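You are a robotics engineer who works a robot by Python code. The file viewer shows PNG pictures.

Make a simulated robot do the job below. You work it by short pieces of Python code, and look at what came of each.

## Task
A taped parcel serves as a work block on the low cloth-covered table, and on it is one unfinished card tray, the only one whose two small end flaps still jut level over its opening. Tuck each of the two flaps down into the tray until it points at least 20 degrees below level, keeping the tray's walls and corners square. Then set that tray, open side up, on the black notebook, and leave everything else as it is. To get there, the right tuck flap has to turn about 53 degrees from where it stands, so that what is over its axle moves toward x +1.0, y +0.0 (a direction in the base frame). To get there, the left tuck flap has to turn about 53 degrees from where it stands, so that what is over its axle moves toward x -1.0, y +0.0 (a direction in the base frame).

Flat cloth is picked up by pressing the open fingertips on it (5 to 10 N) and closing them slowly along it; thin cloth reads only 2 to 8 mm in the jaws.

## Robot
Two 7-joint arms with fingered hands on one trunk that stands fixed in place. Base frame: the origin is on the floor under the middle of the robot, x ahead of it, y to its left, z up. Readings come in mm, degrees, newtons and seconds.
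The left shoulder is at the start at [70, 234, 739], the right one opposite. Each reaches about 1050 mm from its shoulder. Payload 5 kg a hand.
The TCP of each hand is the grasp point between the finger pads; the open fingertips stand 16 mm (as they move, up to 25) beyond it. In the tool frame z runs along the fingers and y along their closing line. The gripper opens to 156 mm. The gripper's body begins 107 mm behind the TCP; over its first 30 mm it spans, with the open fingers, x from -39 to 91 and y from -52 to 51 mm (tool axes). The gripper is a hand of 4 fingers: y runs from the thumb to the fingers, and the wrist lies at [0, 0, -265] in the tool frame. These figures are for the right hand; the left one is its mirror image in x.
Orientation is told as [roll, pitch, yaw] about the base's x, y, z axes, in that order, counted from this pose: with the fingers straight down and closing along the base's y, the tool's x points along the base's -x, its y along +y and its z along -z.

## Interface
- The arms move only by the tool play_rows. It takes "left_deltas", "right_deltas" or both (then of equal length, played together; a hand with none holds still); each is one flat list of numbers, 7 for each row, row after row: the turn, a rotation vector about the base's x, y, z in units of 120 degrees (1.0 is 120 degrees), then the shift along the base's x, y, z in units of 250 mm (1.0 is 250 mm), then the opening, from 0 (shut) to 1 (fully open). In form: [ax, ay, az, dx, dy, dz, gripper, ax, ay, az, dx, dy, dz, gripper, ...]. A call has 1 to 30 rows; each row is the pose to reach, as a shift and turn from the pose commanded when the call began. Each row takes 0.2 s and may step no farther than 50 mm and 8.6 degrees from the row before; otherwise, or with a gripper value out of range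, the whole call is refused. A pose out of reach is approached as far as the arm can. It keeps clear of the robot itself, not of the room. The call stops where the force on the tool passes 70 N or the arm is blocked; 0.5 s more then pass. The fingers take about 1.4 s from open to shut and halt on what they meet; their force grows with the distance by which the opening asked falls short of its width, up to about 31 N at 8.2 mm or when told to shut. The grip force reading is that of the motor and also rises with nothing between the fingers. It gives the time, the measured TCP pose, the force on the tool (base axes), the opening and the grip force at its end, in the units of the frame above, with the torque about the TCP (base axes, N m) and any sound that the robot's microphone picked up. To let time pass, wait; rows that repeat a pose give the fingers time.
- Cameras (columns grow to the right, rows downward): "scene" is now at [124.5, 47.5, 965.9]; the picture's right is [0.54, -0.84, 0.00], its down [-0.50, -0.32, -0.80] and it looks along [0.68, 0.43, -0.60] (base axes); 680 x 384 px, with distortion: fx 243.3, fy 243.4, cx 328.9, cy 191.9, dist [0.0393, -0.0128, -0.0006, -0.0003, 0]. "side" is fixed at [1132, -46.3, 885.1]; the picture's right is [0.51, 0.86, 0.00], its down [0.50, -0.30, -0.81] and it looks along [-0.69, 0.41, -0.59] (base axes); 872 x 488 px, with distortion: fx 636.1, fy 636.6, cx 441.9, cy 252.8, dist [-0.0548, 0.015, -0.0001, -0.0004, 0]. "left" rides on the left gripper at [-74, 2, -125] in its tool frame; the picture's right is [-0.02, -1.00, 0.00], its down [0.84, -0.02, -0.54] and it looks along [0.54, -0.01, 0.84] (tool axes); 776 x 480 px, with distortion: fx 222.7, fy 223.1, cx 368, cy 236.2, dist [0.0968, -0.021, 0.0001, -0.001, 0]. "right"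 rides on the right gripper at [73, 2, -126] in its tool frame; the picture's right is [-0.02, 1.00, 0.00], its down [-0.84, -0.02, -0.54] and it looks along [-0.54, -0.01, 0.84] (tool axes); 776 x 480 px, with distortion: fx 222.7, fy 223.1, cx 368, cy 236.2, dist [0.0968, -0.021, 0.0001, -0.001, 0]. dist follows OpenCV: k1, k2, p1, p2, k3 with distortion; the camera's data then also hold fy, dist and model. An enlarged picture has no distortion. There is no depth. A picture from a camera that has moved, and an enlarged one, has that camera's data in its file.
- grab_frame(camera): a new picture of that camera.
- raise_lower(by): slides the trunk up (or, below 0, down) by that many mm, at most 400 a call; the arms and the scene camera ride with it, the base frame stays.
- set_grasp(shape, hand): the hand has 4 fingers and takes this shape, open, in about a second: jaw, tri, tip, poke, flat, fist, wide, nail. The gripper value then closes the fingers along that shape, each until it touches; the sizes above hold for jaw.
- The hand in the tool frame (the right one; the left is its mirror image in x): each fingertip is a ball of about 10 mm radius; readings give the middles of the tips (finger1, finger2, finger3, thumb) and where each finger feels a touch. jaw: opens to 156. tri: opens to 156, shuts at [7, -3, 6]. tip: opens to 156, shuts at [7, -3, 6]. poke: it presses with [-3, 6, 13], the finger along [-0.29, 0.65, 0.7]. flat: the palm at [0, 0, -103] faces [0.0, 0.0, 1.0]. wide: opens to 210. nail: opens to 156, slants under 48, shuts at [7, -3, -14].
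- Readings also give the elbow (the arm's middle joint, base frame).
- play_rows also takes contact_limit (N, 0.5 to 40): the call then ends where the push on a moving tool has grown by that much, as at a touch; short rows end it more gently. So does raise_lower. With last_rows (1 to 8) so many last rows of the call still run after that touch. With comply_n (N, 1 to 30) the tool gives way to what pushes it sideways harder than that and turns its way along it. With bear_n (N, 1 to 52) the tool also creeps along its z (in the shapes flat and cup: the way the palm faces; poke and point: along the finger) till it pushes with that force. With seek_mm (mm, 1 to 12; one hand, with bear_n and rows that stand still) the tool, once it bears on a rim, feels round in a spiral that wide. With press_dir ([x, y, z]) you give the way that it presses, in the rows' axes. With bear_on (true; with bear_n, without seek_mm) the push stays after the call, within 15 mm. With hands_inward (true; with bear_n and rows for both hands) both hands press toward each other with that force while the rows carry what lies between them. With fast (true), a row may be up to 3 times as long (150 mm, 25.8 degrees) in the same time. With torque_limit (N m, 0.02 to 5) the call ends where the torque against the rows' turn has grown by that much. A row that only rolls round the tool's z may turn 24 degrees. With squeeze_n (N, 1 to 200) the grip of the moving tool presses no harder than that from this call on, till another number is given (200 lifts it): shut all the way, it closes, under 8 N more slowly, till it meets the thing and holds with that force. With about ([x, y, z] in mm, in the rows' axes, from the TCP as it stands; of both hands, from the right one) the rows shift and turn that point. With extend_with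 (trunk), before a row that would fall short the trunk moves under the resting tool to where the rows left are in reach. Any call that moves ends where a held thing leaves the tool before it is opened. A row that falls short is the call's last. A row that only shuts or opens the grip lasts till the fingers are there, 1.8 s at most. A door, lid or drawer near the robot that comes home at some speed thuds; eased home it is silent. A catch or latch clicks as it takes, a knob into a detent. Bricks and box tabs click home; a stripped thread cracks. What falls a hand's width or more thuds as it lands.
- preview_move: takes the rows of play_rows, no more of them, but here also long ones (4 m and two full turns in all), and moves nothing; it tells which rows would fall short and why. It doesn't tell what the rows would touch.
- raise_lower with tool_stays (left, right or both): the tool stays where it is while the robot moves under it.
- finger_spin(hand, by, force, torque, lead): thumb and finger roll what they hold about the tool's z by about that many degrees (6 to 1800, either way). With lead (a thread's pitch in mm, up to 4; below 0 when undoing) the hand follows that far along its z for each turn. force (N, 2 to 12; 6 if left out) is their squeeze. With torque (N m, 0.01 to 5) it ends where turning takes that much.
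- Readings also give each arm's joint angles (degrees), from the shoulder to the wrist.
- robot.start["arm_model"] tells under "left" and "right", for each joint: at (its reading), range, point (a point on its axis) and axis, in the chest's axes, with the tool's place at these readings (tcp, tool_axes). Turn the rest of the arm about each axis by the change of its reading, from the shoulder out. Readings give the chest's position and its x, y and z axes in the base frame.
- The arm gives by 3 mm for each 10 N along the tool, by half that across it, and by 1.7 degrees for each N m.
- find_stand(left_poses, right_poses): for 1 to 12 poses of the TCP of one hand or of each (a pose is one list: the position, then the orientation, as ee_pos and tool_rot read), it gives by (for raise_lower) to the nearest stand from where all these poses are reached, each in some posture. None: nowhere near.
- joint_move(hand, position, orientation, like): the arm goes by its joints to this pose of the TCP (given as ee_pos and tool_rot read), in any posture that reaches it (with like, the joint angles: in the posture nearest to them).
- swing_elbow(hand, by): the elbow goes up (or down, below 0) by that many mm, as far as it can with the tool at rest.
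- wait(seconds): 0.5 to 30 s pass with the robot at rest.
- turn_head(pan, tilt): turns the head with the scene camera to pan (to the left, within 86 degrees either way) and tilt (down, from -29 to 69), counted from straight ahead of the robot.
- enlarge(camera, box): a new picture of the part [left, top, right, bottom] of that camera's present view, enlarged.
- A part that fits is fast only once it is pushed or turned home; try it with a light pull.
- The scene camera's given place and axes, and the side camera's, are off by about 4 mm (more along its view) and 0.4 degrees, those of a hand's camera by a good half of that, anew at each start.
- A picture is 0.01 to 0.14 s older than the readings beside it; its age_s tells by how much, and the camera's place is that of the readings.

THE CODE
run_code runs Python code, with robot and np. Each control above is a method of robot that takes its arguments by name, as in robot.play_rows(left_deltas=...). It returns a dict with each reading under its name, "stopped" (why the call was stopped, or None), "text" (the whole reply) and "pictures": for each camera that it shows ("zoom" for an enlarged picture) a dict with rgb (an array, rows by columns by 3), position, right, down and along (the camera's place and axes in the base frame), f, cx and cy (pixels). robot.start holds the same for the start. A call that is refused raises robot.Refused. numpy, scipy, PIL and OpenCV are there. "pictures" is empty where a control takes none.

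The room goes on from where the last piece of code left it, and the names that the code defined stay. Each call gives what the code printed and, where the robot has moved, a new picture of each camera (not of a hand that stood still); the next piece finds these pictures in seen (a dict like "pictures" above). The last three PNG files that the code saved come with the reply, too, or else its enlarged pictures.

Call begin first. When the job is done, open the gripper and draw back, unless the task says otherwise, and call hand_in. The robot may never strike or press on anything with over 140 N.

Request:
begin()

```text
The code runs in /workdir/runs/start0.
clock: 0.0
left_ee_pos: [458.5, 584.2, 485.7]
left_tool_rot: [-0.1, -0.1, -0.2]
left_ft_force: [-0.6, 0.5, 0.0]
left_torque: [0.0, -0.03, -0.04]
left_grip_width: 155.6
left_gripper_force: 0.1
left_shape: jaw
left_fingertips: [[-21.4, 87.8, 5.6], [22.4, 87.9, 5.5], [21.9, -87.9, 6.0], [-22.0, -87.3, 6.2]]
left_joint angles: [-29.0, 71.6, 44.0, 96.6, -104.9, 104.9, -96.5]
left_elbow: [47.2, 572.9, 651.5]
right_ee_pos: [616.9, 14.0, 461.8]
right_tool_rot: [0.0, -0.1, -0.2]
right_ft_force: [-0.3, 0.6, -0.3]
right_torque: [-0.01, 0.0, -0.01]
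right_grip_width: 155.7
right_gripper_force: 0.0
right_shape: jaw
right_fingertips: [[22.0, 86.1, 5.9], [-21.7, 87.2, 5.8], [-21.5, -86.6, 6.4], [22.1, -86.4, 6.4]]
right_joint angles: [67.4, 22.2, -67.5, 99.4, 70.8, -105.9, -19.6]
right_elbow: [386.8, -338.7, 621.3]
trunk travel left (down, up): [-125.0, 815.0]
chest position: [-0.2, 0.7, 739.5]
chest axes: [[1.0, -0.0004, -0.0001], [0.0004, 1.0, -0.0002], [0.0001, 0.0002, 1.0]]
head pan, tilt: [32.5, 36.7]
at 0 s; pictures: scene, right, left, side
```

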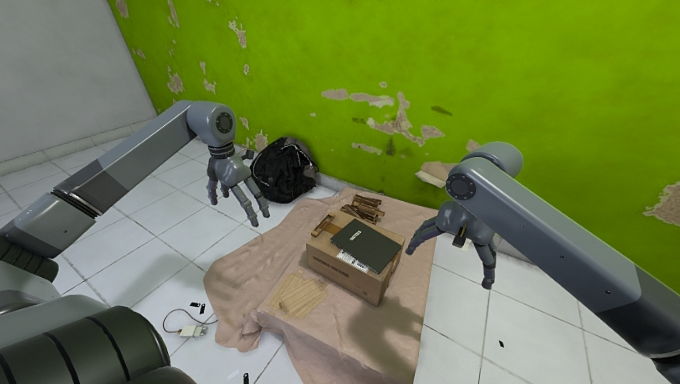

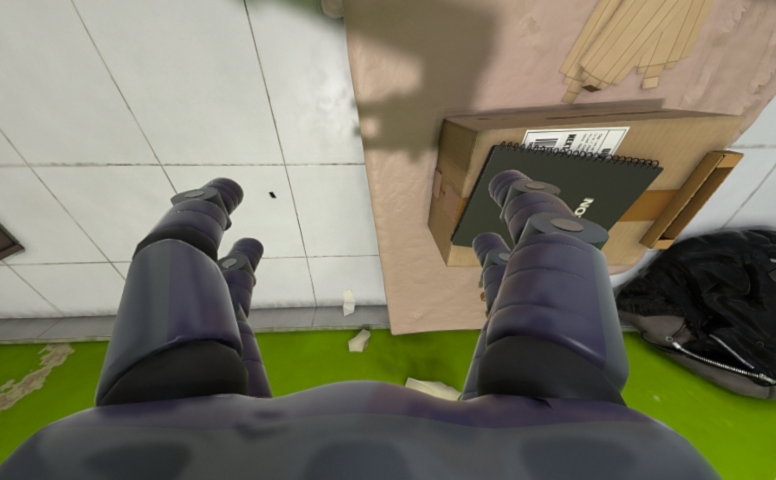

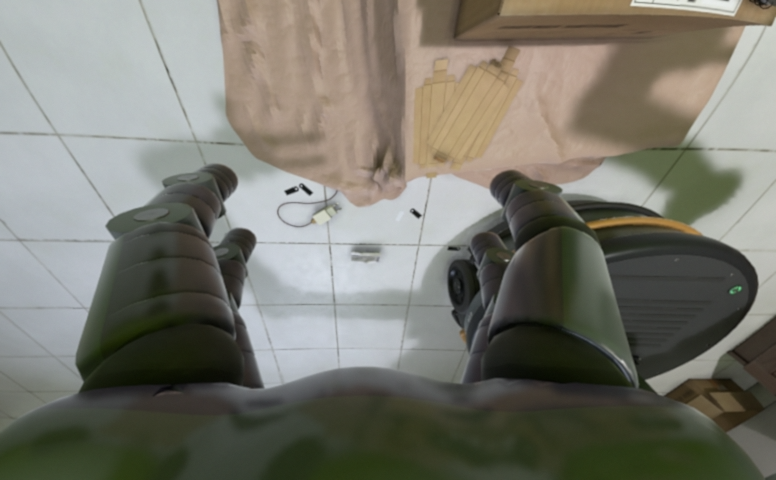

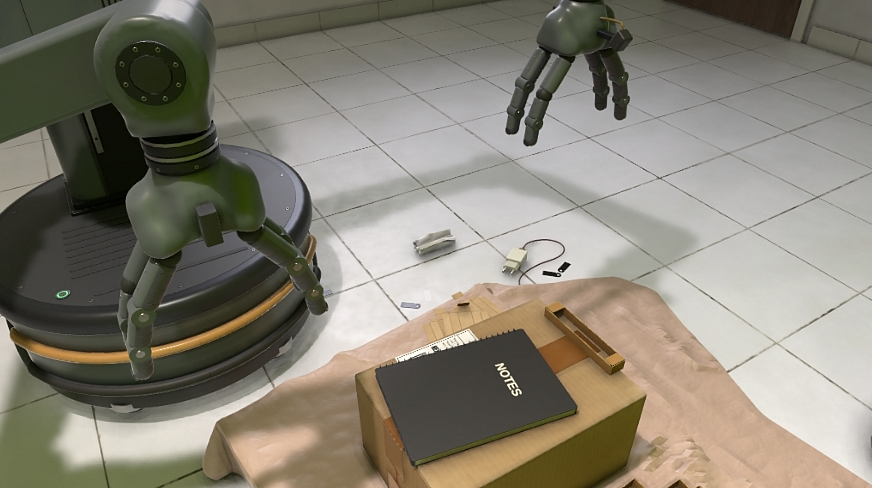

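```python
print(robot.start.keys())
for k,v in robot.start['pictures'].items():
    print(k,{a:(b if a!='rgb' else b.shape) for a,b in v.items()})
print(robot.start['arm_model'])
r=robot.enlarge(camera='side',box=[510,280,660,390])
print(r['text'])
r2=robot.enlarge(camera='scene',box=[290,190,420,290])
r3=robot.enlarge(camera='right',box=[620,130,770,270])
```

```text
dict_keys(['stopped', 'text', 'clock', 'left_ee_pos', 'left_tool_rot', 'left_ft_force', 'left_torque', 'left_grip_width', 'left_gripper_force', 'left_shape', 'left_fingertips', 'left_joint angles', 'left_elbow', 'right_ee_pos', 'right_tool_rot', 'right_ft_force', 'right_torque', 'right_grip_width', 'right_gripper_force', 'right_shape', 'right_fingertips', 'right_joint angles', 'right_elbow', 'trunk travel left (down, up)', 'chest position', 'chest axes', 'head pan, tilt', 'pictures', 'arm_model'])
scene {'position': array([124.5,  47.5, 965.9]), 'right': array([ 5.374e-01, -8.433e-01,  1.000e-04]), 'down': array([-0.5039, -0.3212, -0.8018]), 'along': array([ 0.6762,  0.4308, -0.5976]), 'f': 243.3, 'cx': 328.9, 'cy': 191.9, 'fy': 243.4, 'dist': array([ 0.0393, -0.0128, -0.0006, -0.0003,  0.    ]), 'model': 'radial', 'age_s': 0.021, 'rgb': (384, 680, 3)}
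right {'position': array([544.2,  15.3, 588.2]), 'right': array([ 2.590e-02,  9.997e-01, -9.000e-04]), 'down': array([ 0.8383, -0.0212,  0.5448]), 'along': array([ 0.5445, -0.0149, -0.8386]), 'f': 222.7, 'cx': 368.0, 'cy': 236.2, 'fy': 223.1, 'dist': array([ 0.0968, -0.021 ,  0.0001, -0.001 ,  0.    ]), 'model': 'radial', 'age_s': 0.043, 'rgb': (480, 776, 3)}
left {'position': array([532.3, 586.6, 612.3]), 'right': array([ 0.0218, -0.9997,  0.0011]), 'down': array([-0.8375, -0.0178,  0.546 ]), 'along': array([-0.5459, -0.0128, -0.8378]), 'f': 222.7, 'cx': 368.0, 'cy': 236.2, 'fy': 223.1, 'dist': array([ 0.0968, -0.021 ,  0.0001, -0.001 ,  0.    ]), 'model': 'radial', 'age_s': 0.026, 'rgb': (480, 776, 3)}
side {'position': array([1132. ,  -46.3,  885.1]), 'right': array([0.513 , 0.8584, 0.    ]), 'down': array([ 0.5046, -0.3016, -0.8089]), 'along': array([-0.6944,  0.415 , -0.5879]), 'f': 636.1, 'cx': 441.9, 'cy': 252.8, 'fy': 636.6, 'dist': array([-0.0548,  0.015 , -0.0001, -0.0004,  0.    ]), 'model': 'radial', 'age_s': 0.094, 'rgb': (488, 872, 3)}
{'left': {'at': [-29.01, 71.61, 44.01, 96.58, -104.86, 104.95, -96.52], 'range': [[-66.0, 170.0], [-23.0, 147.0], [-147.0, 147.0], [2.0, 144.0], [-164.0, 164.0], [-115.0, 115.0], [-172.0, 172.0]], 'point': [[69.9, 156.8, 0.1], [69.9, 233.4, 0.1], [53.8, 333.5, -28.9], [47.3, 574.1, -89.3], [175.7, 620.6, -62.5], [459.2, 584.5, 11.6], [459.2, 584.5, -43.4]], 'axis': [[0.0, -1.0, -0.0002], [0.8746, 0.0001, -0.4849], [0.153, -0.949, 0.2757], [0.2768, -0.2267, -0.9338], [-0.96, -0.109, -0.258], [-0.1128, 0.9936, -0.0001], [-0.0001, 0.0001, 1.0]], 'slides': [False, False, False, False, False, False, False], 'tcp': [459.2, 584.5, -253.0], 'tool_axes': [[-1.0, 0.0007, -0.0001], [0.0007, 1.0, -0.0001], [0.0001, -0.0001, -1.0]]}, 'right':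 {'at': [67.37, 22.15, -67.5, 99.36, 70.81, -105.91, -19.63], 'range': [[-66.0, 170.0], [-23.0, 147.0], [-147.0, 147.0], [2.0, 144.0], [-164.0, 164.0], [-115.0, 115.0], [-172.0, 172.0]], 'point': [[69.9, -157.2, 0.1], [69.9, -233.8, 0.0], [160.0, -273.5, -37.5], [385.7, -338.2, -118.0], [459.7, -223.3, -91.2], [616.5, 14.0, -12.4], [616.5, 14.1, -67.4]], 'axis': [[0.0, -1.0, -0.0002], [-0.3847, 0.0002, -0.9231], [0.8549, -0.377, -0.3564], [0.2222, -0.3547, 0.9082], [0.3236, 0.9055, 0.2745], [0.9417, -0.3365, 0.0001], [0.0002, 0.0002, -1.0]], 'slides': [False, False, False, False, False, False, False], 'tcp': [616.6, 14.1, -277.0], 'tool_axes': [[-1.0, 0.0007, -0.0002], [0.0007, 1.0, 0.0002], [0.0002, 0.0002, -1.0]]}}
4.38 times; it has an f, cx and cy of its own
at 0 s; pictures: 002_zoom.png, 003_zoom.png, 004_zoom.png
```

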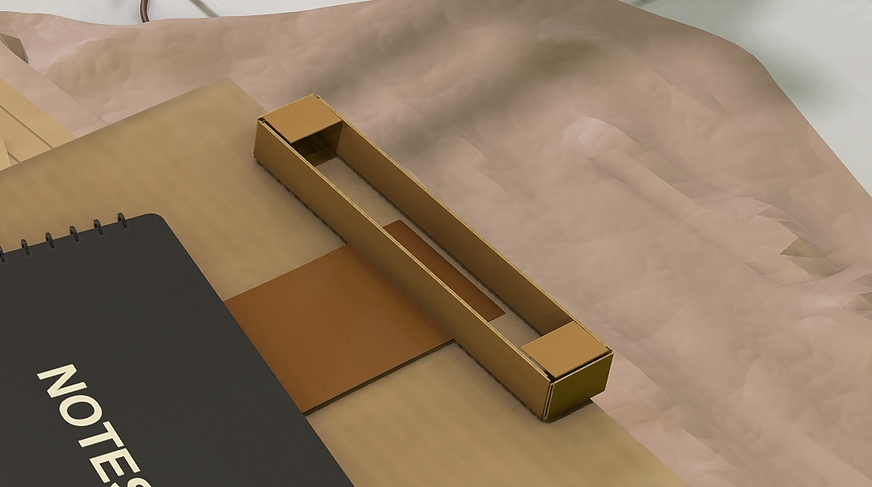

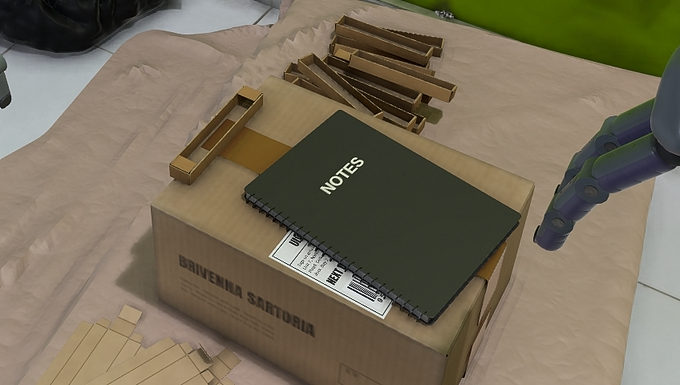

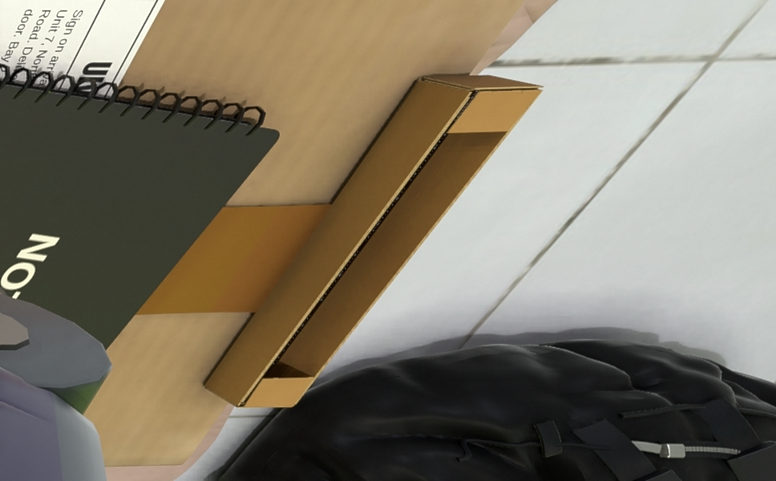

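```python
import cv2, pickle
from PIL import Image
from scipy.spatial.transform import Rotation as Rot
def ray(p,u,v):
    K=np.array([[p['f'],0,p['cx']],[0,p.get('fy',p['f']),p['cy']],[0,0,1]])
    d=p.get('dist',None)
    if d is not None and np.any(np.array(d)!=0):
        x,y=cv2.undistortPoints(np.array([[[u,v]]],float),K,np.array(d,float))[0,0]
    else:
        x=(u-p['cx'])/p['f'];y=(v-p['cy'])/p.get('fy',p['f'])
    dd=np.array(p['right'])*x+np.array(p['down'])*y+np.array(p['along'])
    return np.array(p['position'],float),dd/np.linalg.norm(dd)
def tri(*obs):
    A=np.zeros((3,3));b=np.zeros(3);rs=[]
    for p,u,v in obs:
        o,d=ray(p,u,v);M=np.eye(3)-np.outer(d,d);A+=M;b+=M@o;rs.append((o,M))
    X=np.linalg.solve(A,b)
    return X.round(1),[round(float(np.linalg.norm(M@(X-o))),1) for o,M in rs]
def onz(p,u,v,z):
    o,d=ray(p,u,v);return (o+d*(z-o[2])/d[2]).round(1)
def proj(p,X):
    X=np.atleast_2d(np.array(X,float))-p['position']
    c=np.stack([X@p['right'],X@p['down'],X@p['along']],1)
    K=np.array([[p['f'],0,p['cx']],[0,p.get('fy',p['f']),p['cy']],[0,0,1]])
    d=p.get('dist',None)
    d=np.zeros(5) if d is None else np.array(d,float)
    return cv2.projectPoints(c,np.zeros(3),np.zeros(3),K,d)[0][:,0]
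S0=r['pictures']['zoom'];C0=r2['pictures']['zoom'];R0=r3['pictures']['zoom']
print({a:b for a,b in S0.items() if a!='rgb'})
# top corners: near(-x) / far(+x), -y / +y
print('near,-y',tri((S0,257,120),(C0,169,165),(R0,473,89)))
print('near,+y',tri((S0,316,94),(R0,542,87)))
print('far,-y',tri((S0,553,381),(C0,263,94),(R0,240,406)))
print('far,+y',tri((S0,613,352),(C0,244,86),(R0,296,406)))
print('near,-y,bot',tri((S0,254,158),(R0,419,77)))
print('far,-y,bot',tri((S0,545,421),(R0,204,384)))
print('near -y (scene)',tri((S0,257,120),(C0,189,173),(R0,473,89)))
print('near +y (scene)',tri((S0,316,94),(C0,169,165),(R0,542,87)))
print('nb corner',tri((S0,162,214),(C0,244,188),(R0,279,130)))
```

```text
{'position': array([1132. ,  -46.3,  885.1]), 'right': array([0.513 , 0.8584, 0.    ]), 'down': array([ 0.5046, -0.3016, -0.8089]), 'along': array([-0.6944,  0.415 , -0.5879]), 'f': 2787.8, 'cx': -195.8, 'cy': -119.3, 'age_s': 0.094}
near,-y (array([626.5, 435.7, 296.2]), [8.6, 12.6, 8.2])
near,+y (array([629.5, 444.8, 301.5]), [2.0, 2.0])
far,-y (array([761.9, 423.5, 301. ]), [1.3, 0.6, 1.8])
far,+y (array([762.1, 447. , 300.9]), [1.1, 0.9, 1.8])
near,-y,bot (array([629.7, 421.6, 285.4]), [1.5, 1.5])
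far,-y,bot (array([762.2, 423. , 285. ]), [1.5, 1.5])
near -y (scene) (array([628.6, 423.8, 300. ]), [1.5, 1.8, 2.6])
near +y (scene) (array([628.2, 447.6, 299.3]), [1.9, 1.5, 2.9])
nb corner (array([644.2, 373.1, 295.1]), [1.9, 0.4, 2.2])
at 0 s; pictures: none, as the robot has not moved
```

```python
RREF=np.diag([-1.,1,-1])
def Rof(rpy): return Rot.from_euler('xyz',rpy,degrees=True).as_matrix()@RREF
def rpyof(R): return Rot.from_matrix(R@RREF).as_euler('xyz',degrees=True)
state=dict(robot.start)
grip={'left':1.0,'right':1.0}
def upd(r):
    for k,v in r.items():
        if k not in('pictures','text'): state[k]=v
    return r
def show(r,h='left'):
    print('stopped',r.get('stopped'),'| pos',r.get(h+'_ee_pos'),'rot',r.get(h+'_tool_rot'),'F',r.get(h+'_ft_force'),'T',r.get(h+'_torque'),'w',r.get(h+'_grip_width'),'gf',r.get(h+'_gripper_force'))
def rows_to(h,pos=None,rpy=None,g=None,step=30,astep=6,hold=0,d=None):
    p0=np.array(state[h+'_ee_pos'],float);R0_=Rof(state[h+'_tool_rot'])
    dp=np.zeros(3) if pos is None else np.array(pos,float)-p0
    if d is not None: dp=np.array(d,float)
    rv=np.zeros(3) if rpy is None else Rot.from_matrix(Rof(rpy)@R0_.T).as_rotvec(degrees=True)
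    n=int(max(1,np.ceil(np.linalg.norm(dp)/step),np.ceil(np.linalg.norm(rv)/astep)))
    g=grip[h] if g is None else g
    rows=[]
    for i in list(range(1,n+1))+[n]*hold:
        rows+=list(rv*i/n/120)+list(dp*i/n/250)+[g]
    return [float(x) for x in rows],g
def move(h,pos=None,rpy=None,g=None,step=30,astep=6,hold=0,d=None,quiet=False,**kw):
    rows,g=rows_to(h,pos,rpy,g,step,astep,hold,d)
    r=upd(robot.play_rows(**{h+'_deltas':rows},**kw));grip[h]=g
    if not quiet: show(r,h)
    return r
def prev(h,pos=None,rpy=None):
    rows,g=rows_to(h,pos,rpy,None,60,12)
    print(robot.preview_move(**{h+'_deltas':rows})['text'])
prev('left',[660,435,420],[0,0,0])
r=move('left',[660,435,420],[0,0,0])
print(r['text'])
```

```text
every row is in reach
left fingertips at the last pose, as now bent (base frame): [[683.0, 523.0, 414.0], [639.0, 523.0, 414.0], [639.0, 347.0, 414.0], [683.0, 347.0, 414.0]]
stopped None | pos [660.1, 435.7, 420.9] rot [0.2, 0.2, 0.1] F [-0.7, 0.5, -0.8] T [0.03, -0.03, -0.02] w 155.6 gf 0.1
clock: 2.3
left_ee_pos: [660.1, 435.7, 420.9]
left_tool_rot: [0.2, 0.2, 0.1]
left_ft_force: [-0.7, 0.5, -0.8]
left_torque: [0.03, -0.03, -0.02]
left_grip_width: 155.6
left_gripper_force: 0.1
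left_shape: jaw
left_fingertips: [[-21.4, 87.8, 5.6], [22.4, 87.9, 5.5], [21.9, -87.9, 6.0], [-22.0, -87.3, 6.2]]
left_joint angles: [-56.5, 127.1, 29.2, 74.5, -60.1, 66.4, -85.4]
left_elbow: [272.9, 502.9, 841.7]
right_ee_pos: [616.9, 14.2, 461.7]
right_tool_rot: [0.0, -0.1, -0.1]
right_ft_force: [-0.9, 0.0, -0.8]
right_torque: [0.0, 0.0, 0.03]
right_grip_width: 155.7
right_gripper_force: 0.2
right_shape: jaw
right_fingertips: [[22.0, 86.1, 5.9], [-21.7, 87.2, 5.8], [-21.5, -86.6, 6.4], [22.1, -86.4, 6.4]]
right_joint angles: [67.3, 22.2, -67.6, 99.3, 70.7, -105.8, -19.7]
right_elbow: [386.3, -339.2, 620.4]
left joints allow a turn about the tool's z of: [90.0, -270.0]
trunk travel left (down, up): [-125.0, 815.0]
chest position: [-0.8, -0.7, 741.4]
chest axes: [[1.0, 0.0001, 0.0002], [-0.0001, 1.0, -0.0002], [-0.0002, 0.0002, 1.0]]
head pan, tilt: [32.5, 36.7]
at 2 s; pictures: scene, left, side
```

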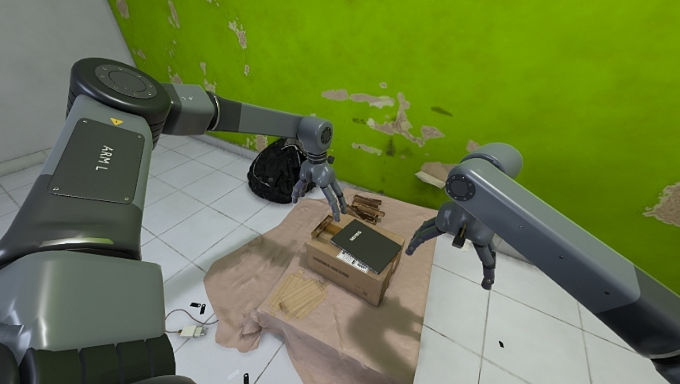

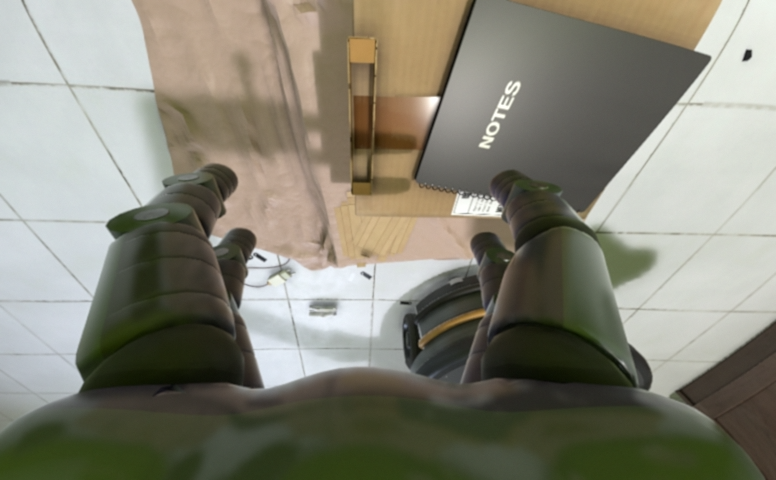

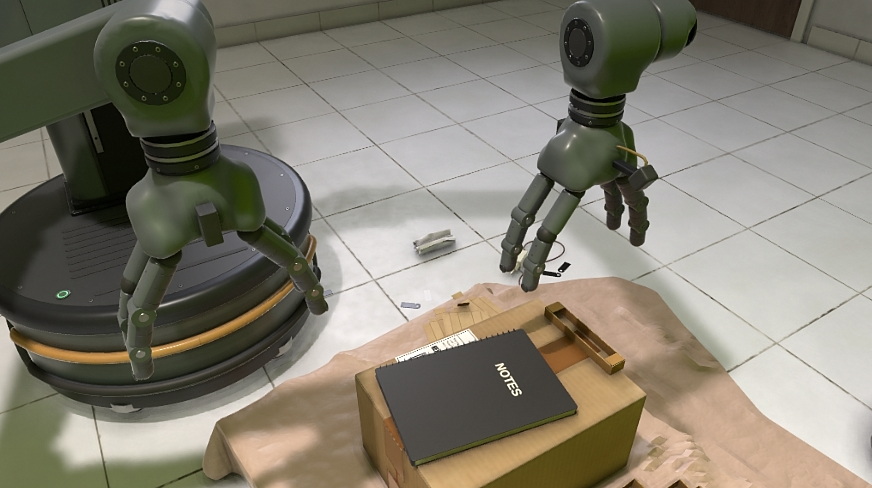

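```python
def zoom(cam,box):
    return robot.enlarge(camera=cam,box=[int(round(b)) for b in box])['pictures']['zoom']
L1=zoom('left',[220,25,510,205])
L1a=zoom('left',[300,15,430,95])
L1b=zoom('left',[300,135,430,215])
for p in (L1,L1a,L1b): print({a:b for a,b in p.items() if a!='rgb'})
```

```text
{'position': array([734.9, 436.3, 544.8]), 'right': array([ 0.0268, -0.9996, -0.0025]), 'down': array([-0.8359, -0.0238,  0.5484]), 'along': array([-0.5483, -0.0125, -0.8362]), 'f': 617.8, 'cx': 394.8, 'cy': 557.0, 'age_s': 0.029}
{'position': array([734.9, 436.3, 544.8]), 'right': array([ 0.0268, -0.9996, -0.0025]), 'down': array([-0.8359, -0.0238,  0.5484]), 'along': array([-0.5483, -0.0125, -0.8362]), 'f': 1382.0, 'cx': 404.7, 'cy': 1302.6, 'age_s': 0.029}
{'position': array([734.9, 436.3, 544.8]), 'right': array([ 0.0268, -0.9996, -0.0025]), 'down': array([-0.8359, -0.0238,  0.5484]), 'along': array([-0.5483, -0.0125, -0.8362]), 'f': 1341.3, 'cx': 405.5, 'cy': 602.3, 'age_s': 0.029}
at 2 s; pictures: 008_zoom.png, 009_zoom.png, 010_zoom.png
```

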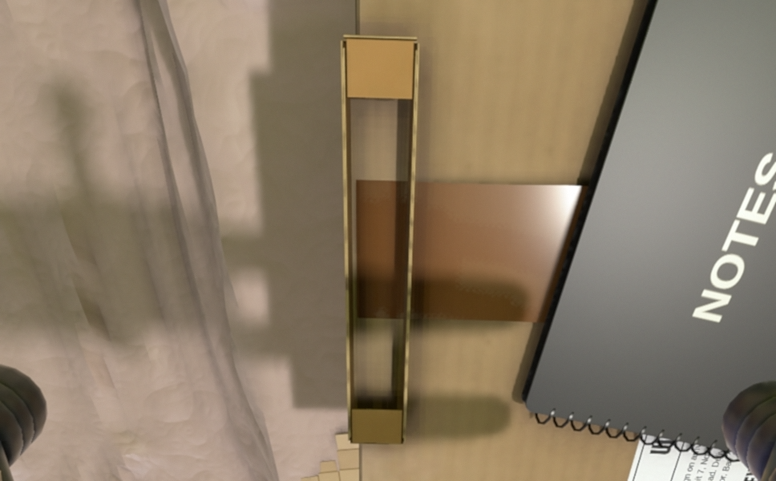

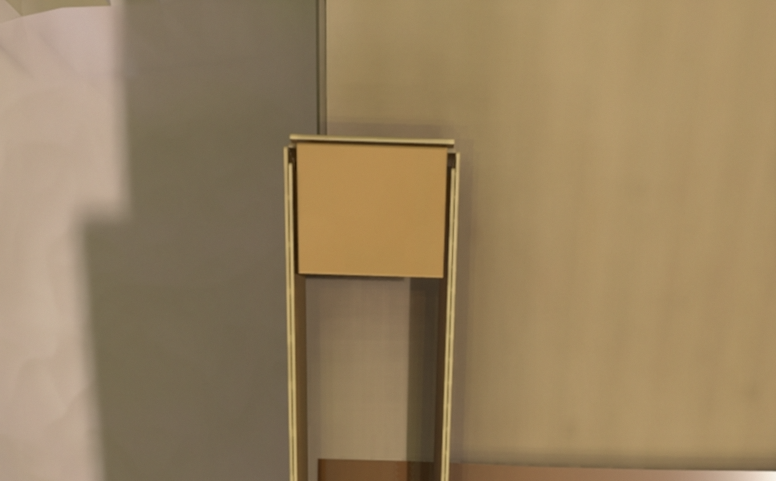

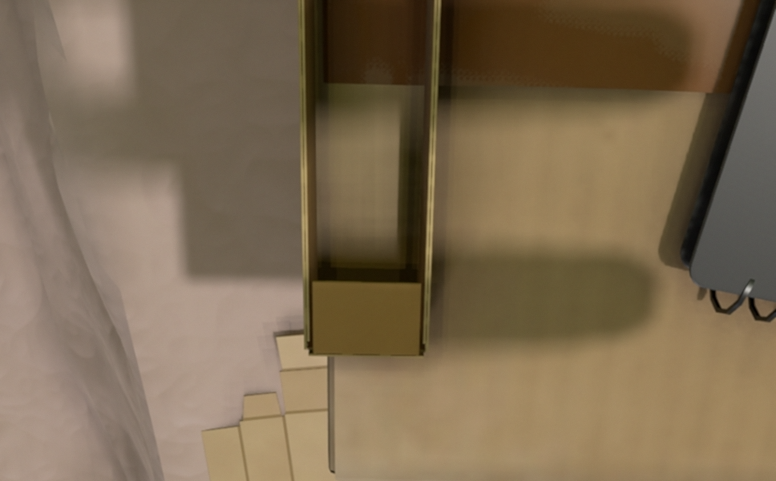

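```python
for n,(p,u,v) in dict(farL=(L1a,284,148),farR=(L1a,460,153),endL=(L1a,290,135),endR=(L1a,455,139),hingeL=(L1a,296,143),hingeR=(L1a,448,147),tipL=(L1a,299,274),tipR=(L1a,443,277),inL=(L1a,296,280),inR=(L1a,446,280),
  ntipL=(L1b,313,281),ntipR=(L1b,420,282),nhL=(L1b,312,354),nhR=(L1b,420,355),nL=(L1b,305,349),nR=(L1b,428,350)).items():
    print(n,onz(p,u,v,301))
print('edge',onz(L1a,326,60,285),onz(L1b,335,420,285),onz(L1a,318,465,285.5))
print('far tipL',tri((L1a,299,274),(S0,573,321)),'far tipR',tri((L1a,443,277),(S0,521,346)))
print('near tipL',tri((L1b,313,281),(S0,342,119)),'near tipR',tri((L1b,420,282),(S0,290,143)))
print('far R',tri((L1a,460,153),(S0,550,380)),'far L',tri((L1a,284,148),(S0,611,349)))
print('nb',tri((L1b,694,281),(S0,162,214)))
r=upd(robot.set_grasp(shape='poke',hand='left'));print(r['text'])
```

```text
farL [762.7 454.1 301. ]
farR [762.8 430.1 301. ]
endL [764.1 453.3 301. ]
endR [764.3 430.9 301. ]
hingeL [763.3 452.5 301. ]
hingeR [763.4 431.8 301. ]
tipL [749.  452.3 301. ]
tipR [749.2 431.9 301. ]
inL [748.3 452.7 301. ]
inR [748.8 431.4 301. ]
ntipL [646.7 452.  301. ]
ntipR [647.1 431.9 301. ]
nhL [632.1 452.3 301. ]
nhR [632.4 431.4 301. ]
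nL [633.1 453.7 301. ]
nR [633.5 429.9 301. ]
edge [774.3 449.2 285. ] [610.5 448.6 285. ] [725.3 450.6 285.5]
far tipL (array([746.8, 450.3, 299.5]), [3.1, 3.1]) far tipR (array([746.9, 429.8, 299.7]), [3.1, 3.1])
near tipL (array([642.3, 450.4, 298.1]), [3.6, 3.6]) near tipR (array([641.9, 429.9, 296.5]), [3.8, 3.8])
far R (array([760.8, 428.1, 299.2]), [3.0, 3.0]) far L (array([760.7, 452.1, 299.3]), [3.1, 3.1])
nb (array([643.3, 377.3, 292.8]), [2.6, 2.6])
clock: 3.9
left_ee_pos: [660.1, 435.7, 421.0]
left_tool_rot: [0.1, 0.0, 0.2]
left_ft_force: [-0.4, 0.4, -0.2]
left_torque: [0.01, 0.01, 0.01]
left_grip_width: 0.2
left_gripper_force: 0.2
left_shape: poke
left_fingertips: [[-22.3, 9.2, -38.1], [22.1, 10.4, -37.5], [21.8, -9.7, -37.2], [-1.6, 5.1, 7.8]]
left_joint angles: [-56.3, 126.8, 29.2, 74.8, -60.3, 66.2, -85.4]
left_elbow: [272.5, 507.1, 839.3]
right_ee_pos: [617.0, 14.1, 461.5]
right_tool_rot: [0.0, -0.1, -0.2]
right_ft_force: [0.1, 0.7, -0.3]
right_torque: [-0.01, -0.01, 0.0]
right_grip_width: 155.7
right_gripper_force: 0.1
right_shape: jaw
right_fingertips: [[22.0, 86.1, 5.9], [-21.7, 87.2, 5.8], [-21.5, -86.6, 6.4], [22.1, -86.4, 6.4]]
right_joint angles: [67.3, 22.2, -67.6, 99.3, 70.7, -105.8, -19.7]
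right_elbow: [386.3, -339.2, 620.4]
trunk travel left (down, up): [-125.0, 815.0]
chest position: [-0.6, -0.8, 741.2]
chest axes: [[1.0, 0.0, -0.0002], [0.0, 1.0, -0.0002], [0.0002, 0.0002, 1.0]]
head pan, tilt: [32.5, 36.7]
at 4 s; pictures: scene, left, side
```

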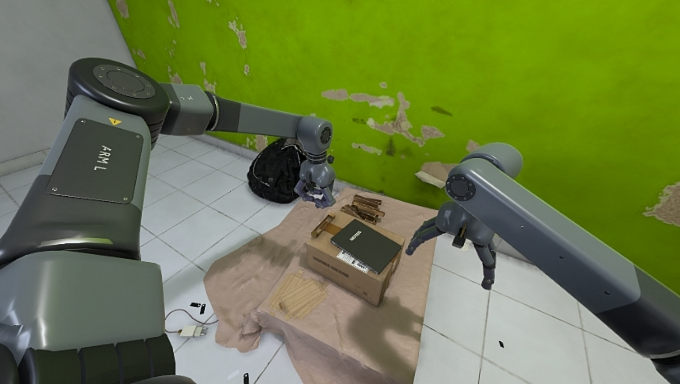

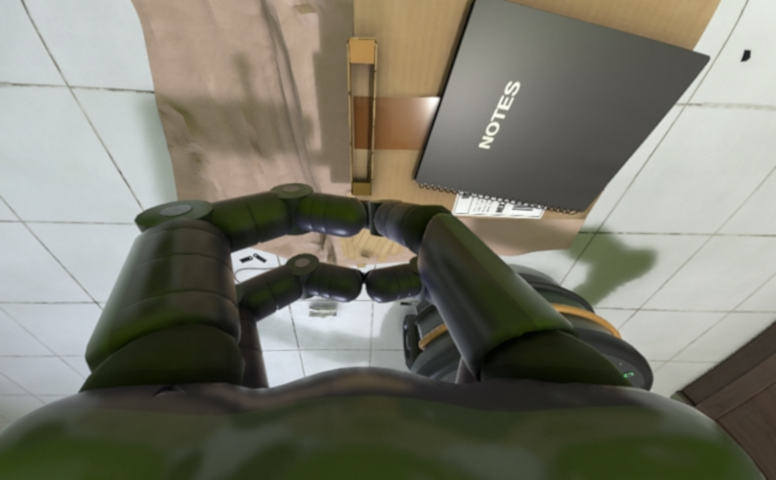

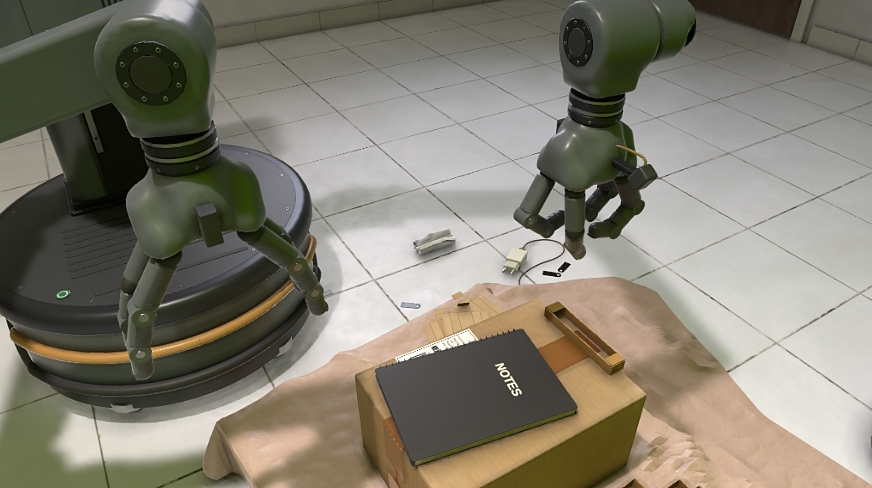

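```python
P1=zoom('side',[500,170,660,280])
P2=zoom('left',[300,170,470,290])
P3=zoom('scene',[270,160,380,222])
```

```text
at 4 s; pictures: 013_zoom.png, 014_zoom.png, 015_zoom.png
```

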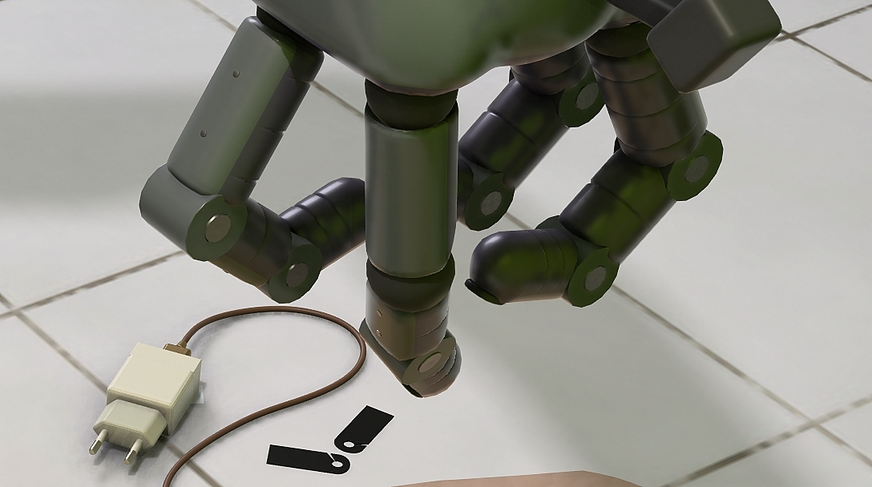

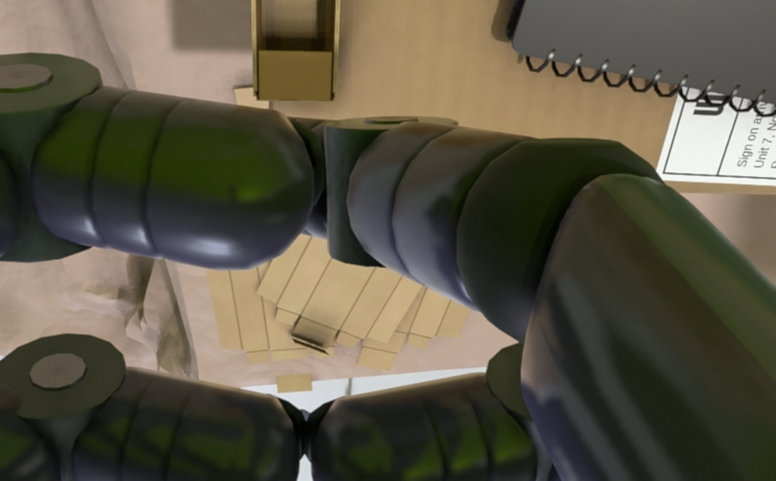

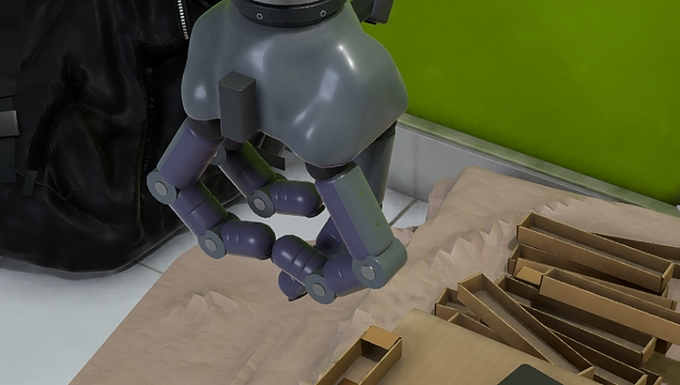

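```python
r=upd(robot.set_grasp(shape='tip',hand='left'));print('tip',r['left_grip_width'],r['left_fingertips'])
for g in (0.7,0.5,0.3,0.0):
    r=move('left',d=[0,0,0],g=g,hold=1,quiet=True);print(g,r['left_grip_width'],r['left_fingertips'])
r=upd(robot.set_grasp(shape='nail',hand='left'));print('nail',r['left_grip_width'],r['left_fingertips'])
for g in (0.0,0.15,0.3,0.7,0.5):
    r=move('left',d=[0,0,0],g=g,hold=1,quiet=True);print(g,r['left_grip_width'],r['left_fingertips'])
P1=zoom('side',[490,170,670,300])
P2=zoom('left',[220,130,520,310])
P3=zoom('scene',[270,165,380,227])
```

```text
tip 155.3 [[-22.0, 84.6, 7.8], [22.2, 85.4, 7.4], [22.3, -85.3, 6.8], [-19.8, -80.9, 8.8]]
0.7 105.4 [[-21.9, 64.0, 6.1], [22.2, 63.9, 7.0], [21.7, -64.1, 6.4], [-22.1, -64.4, 6.2]]
0.5 77.6 [[-22.0, 47.7, 7.0], [22.1, 48.1, 7.5], [22.0, -48.7, 7.0], [-22.2, -48.0, 5.8]]
0.3 46.8 [[-21.9, 32.3, 6.2], [21.2, 33.0, 5.8], [22.1, -32.4, 5.8], [-22.1, -31.6, 6.5]]
0.0 0.0 [[-21.5, 5.5, 5.9], [21.9, 6.8, 5.7], [21.8, -5.6, 6.3], [-21.2, -7.0, 5.9]]
nail 142.9 [[-21.8, 82.3, 9.3], [22.0, 83.3, 7.3], [22.4, -79.8, 9.3], [-21.9, -84.1, 7.2]]
0.0 0.0 [[-22.5, 6.3, -13.9], [21.4, 5.6, -13.0], [22.7, -11.1, -13.7], [-21.8, -12.3, -13.3]]
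0.15 22.7 [[-21.7, 21.5, -14.1], [22.6, 21.5, -13.5], [23.0, -21.2, -13.6], [-21.2, -21.8, -14.1]]
0.3 47.8 [[-21.7, 33.0, -13.6], [21.9, 33.0, -14.2], [21.3, -32.8, -13.6], [-21.8, -34.0, -14.3]]
0.7 108.6 [[-21.8, 64.2, 6.9], [22.3, 63.9, 6.5], [22.3, -64.3, 6.0], [-21.6, -63.4, 6.4]]
0.5 77.5 [[-22.1, 48.3, 6.8], [22.1, 47.6, 6.5], [21.9, -48.2, 6.8], [-22.1, -48.7, 5.7]]
at 24 s; pictures: scene, left, side, 027_zoom.png, 028_zoom.png, 029_zoom.png
```

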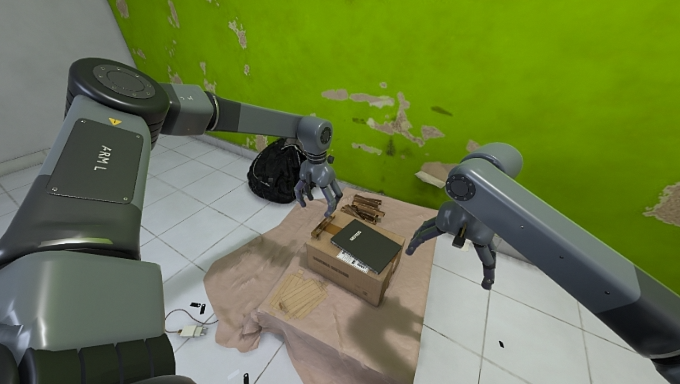

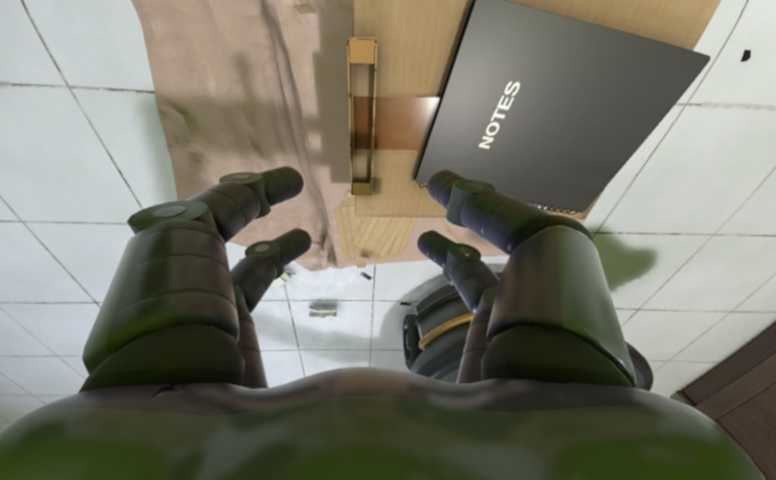

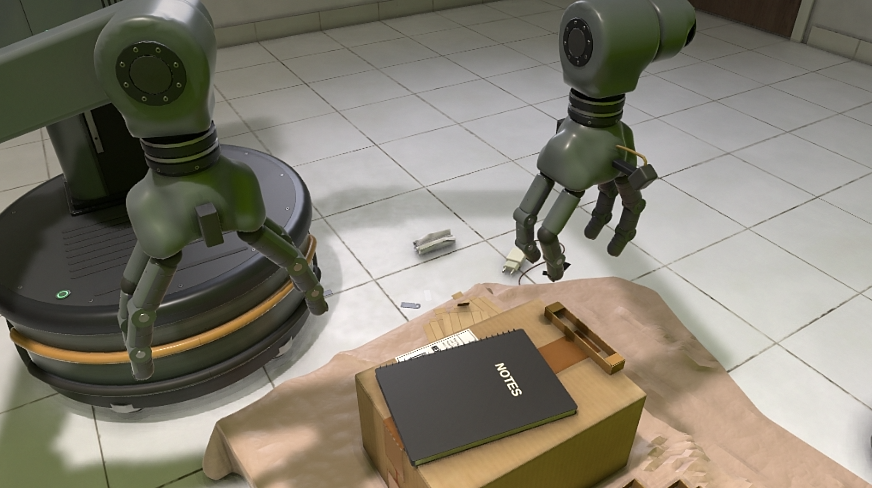

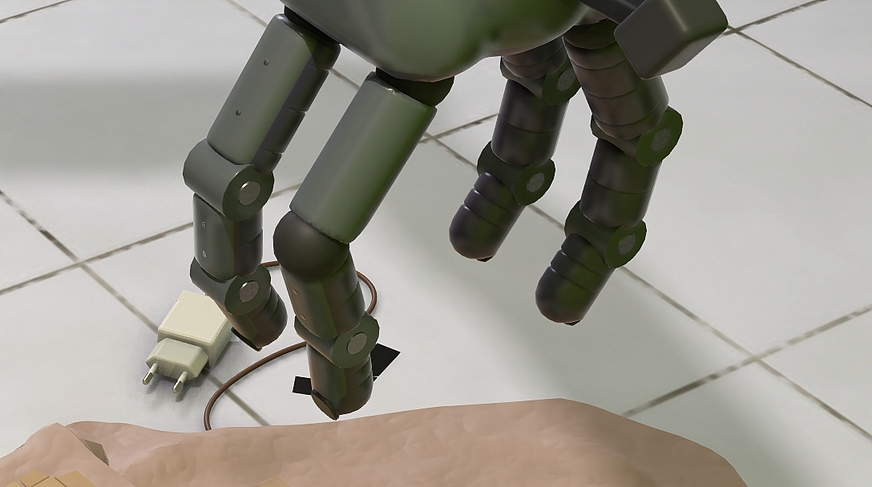

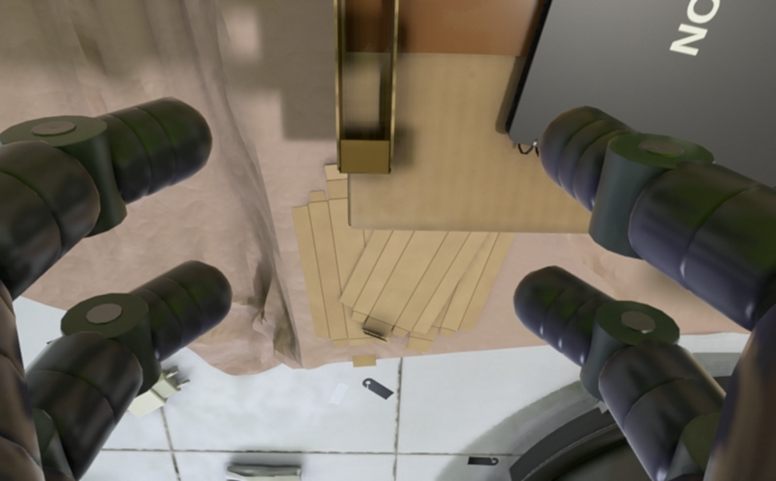

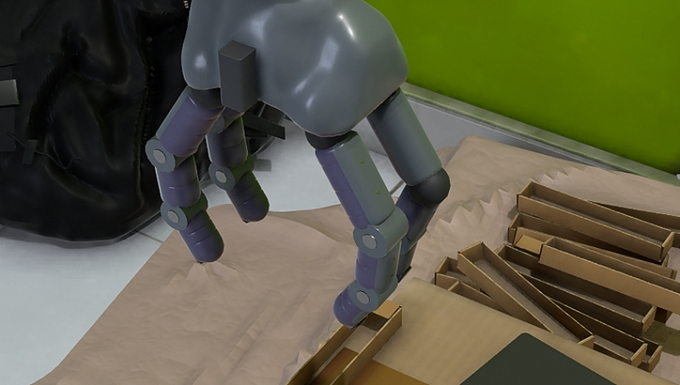

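```python
r=upd(robot.set_grasp(shape='jaw',hand='left'));grip['left']=1.0
prev('left',[697,464,400],[0,0,90])
r=move('left',[697,464,400],[0,0,90],g=0.545,hold=1)
print(r['left_fingertips'],r['left_joint angles'],r['left_elbow'])
pl=r['pictures']['left'] if 'left' in r['pictures'] else None
print(proj(pl,[[632,430,301],[764,454,301]]))
def zoomat(cam,X,w,p=None):
    if p is None: p=robot.grab_frame(camera=cam)['pictures'][cam]
    u,v=proj(p,X)[0];H,W=p['rgb'].shape[:2];h=w*H/W
    u=min(max(u,w/2),W-w/2);v=min(max(v,h/2),H-h/2)
    return zoom(cam,[u-w/2,v-h/2,u+w/2,v+h/2])
L2=zoomat('left',[697,442,301],200,pl)
```

```text
every row is in reach
left fingertips at the last pose, as now bent (base frame): [[610.0, 486.0, 393.0], [611.0, 442.0, 393.0], [785.0, 442.0, 393.0], [785.0, 486.0, 393.0]]
stopped None | pos [697.9, 463.1, 399.6] rot [0.2, 0.0, 90.1] F [0.5, 0.5, 0.3] T [0.03, 0.0, 0.0] w 84.7 gf 0.0
[[-21.5, 51.6, 6.5], [21.6, 52.4, 6.4], [21.3, -52.2, 5.6], [-21.8, -52.6, 5.4]] [-60.6, 135.5, 20.8, 63.5, -45.3, 62.6, -5.4] [310.0, 470.5, 837.5]
Traceback (most recent call last):
  File "code8", line 7, in <module>
    print(proj(pl,[[632,430,301],[764,454,301]]))
          ~~~~^^^^^^^^^^^^^^^^^^^^^^^^^^^^^^^^^^
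  File "code2", line 23, in proj
    X=np.atleast_2d(np.array(X,float))-p['position']
                                       ~^^^^^^^^^^^^
TypeError: 'NoneType' object is not subscriptable
at 29 s; pictures: scene, left, side
```

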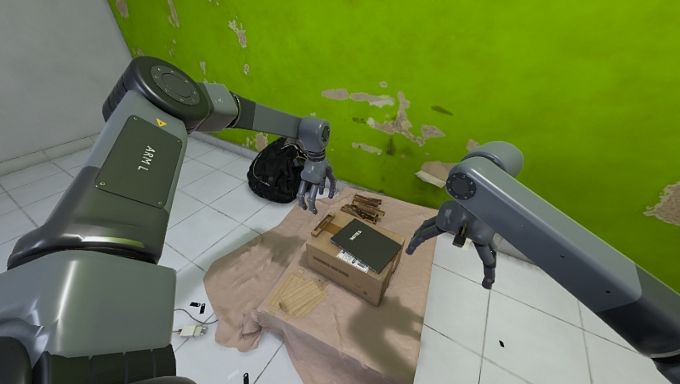

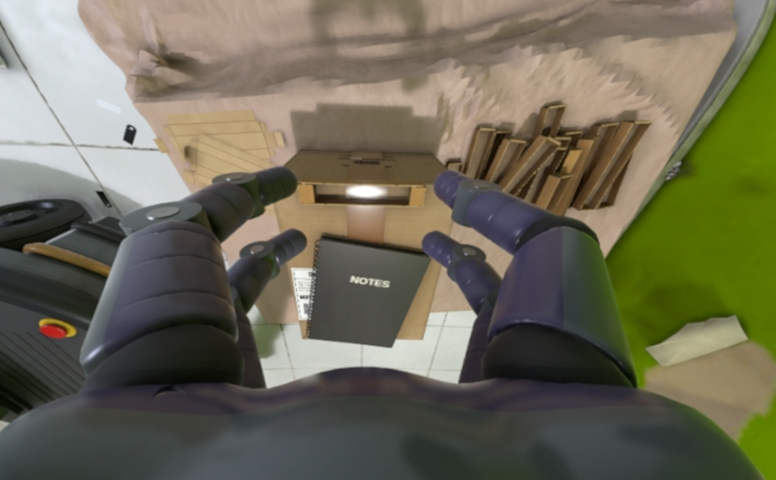

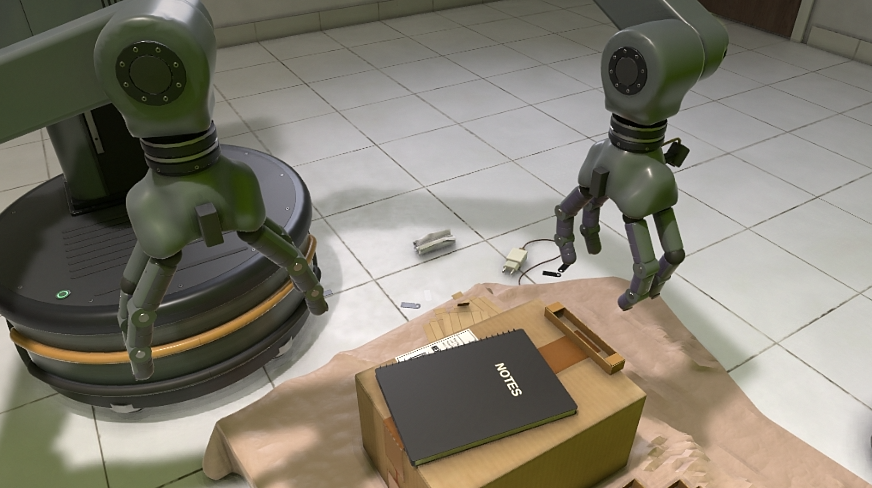

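```python
def zoomat(cam,X,w,p=None):
    if p is None: p=robot.grab_frame(camera=cam)['pictures'][cam]
    u,v=proj(p,X)[0];H,W=p['rgb'].shape[:2];h=w*H/W
    u=min(max(u,w/2),W-w/2);v=min(max(v,h/2),H-h/2)
    return zoom(cam,[u-w/2,v-h/2,u+w/2,v+h/2])
def save(p,name): Image.fromarray(p['rgb']).save(name)
L2=zoomat('left',[697,442,301],160); st2=dict(state)
r=move('left',[697.5,464,334],[0,0,90],hold=1,step=15)
st3=dict(state)
L3=zoomat('left',[697,442,301],220)
S3=zoomat('side',[697,442,310],150)
C3=zoomat('scene',[697,442,310],110)
print(r['left_fingertips'])
save(L2,'a.png');save(L3,'b.png');save(S3,'c.png')
```

```text
stopped None | pos [697.2, 464.5, 334.1] rot [0.1, 0.1, 90.1] F [-0.1, -0.2, 0.4] T [-0.02, 0.04, 0.02] w 84.7 gf 0.0
[[-21.5, 51.6, 6.5], [21.6, 52.4, 6.4], [21.3, -52.2, 5.6], [-21.8, -52.6, 5.4]]
at 30 s; pictures: scene, left, side, a.png, b.png, c.png
```

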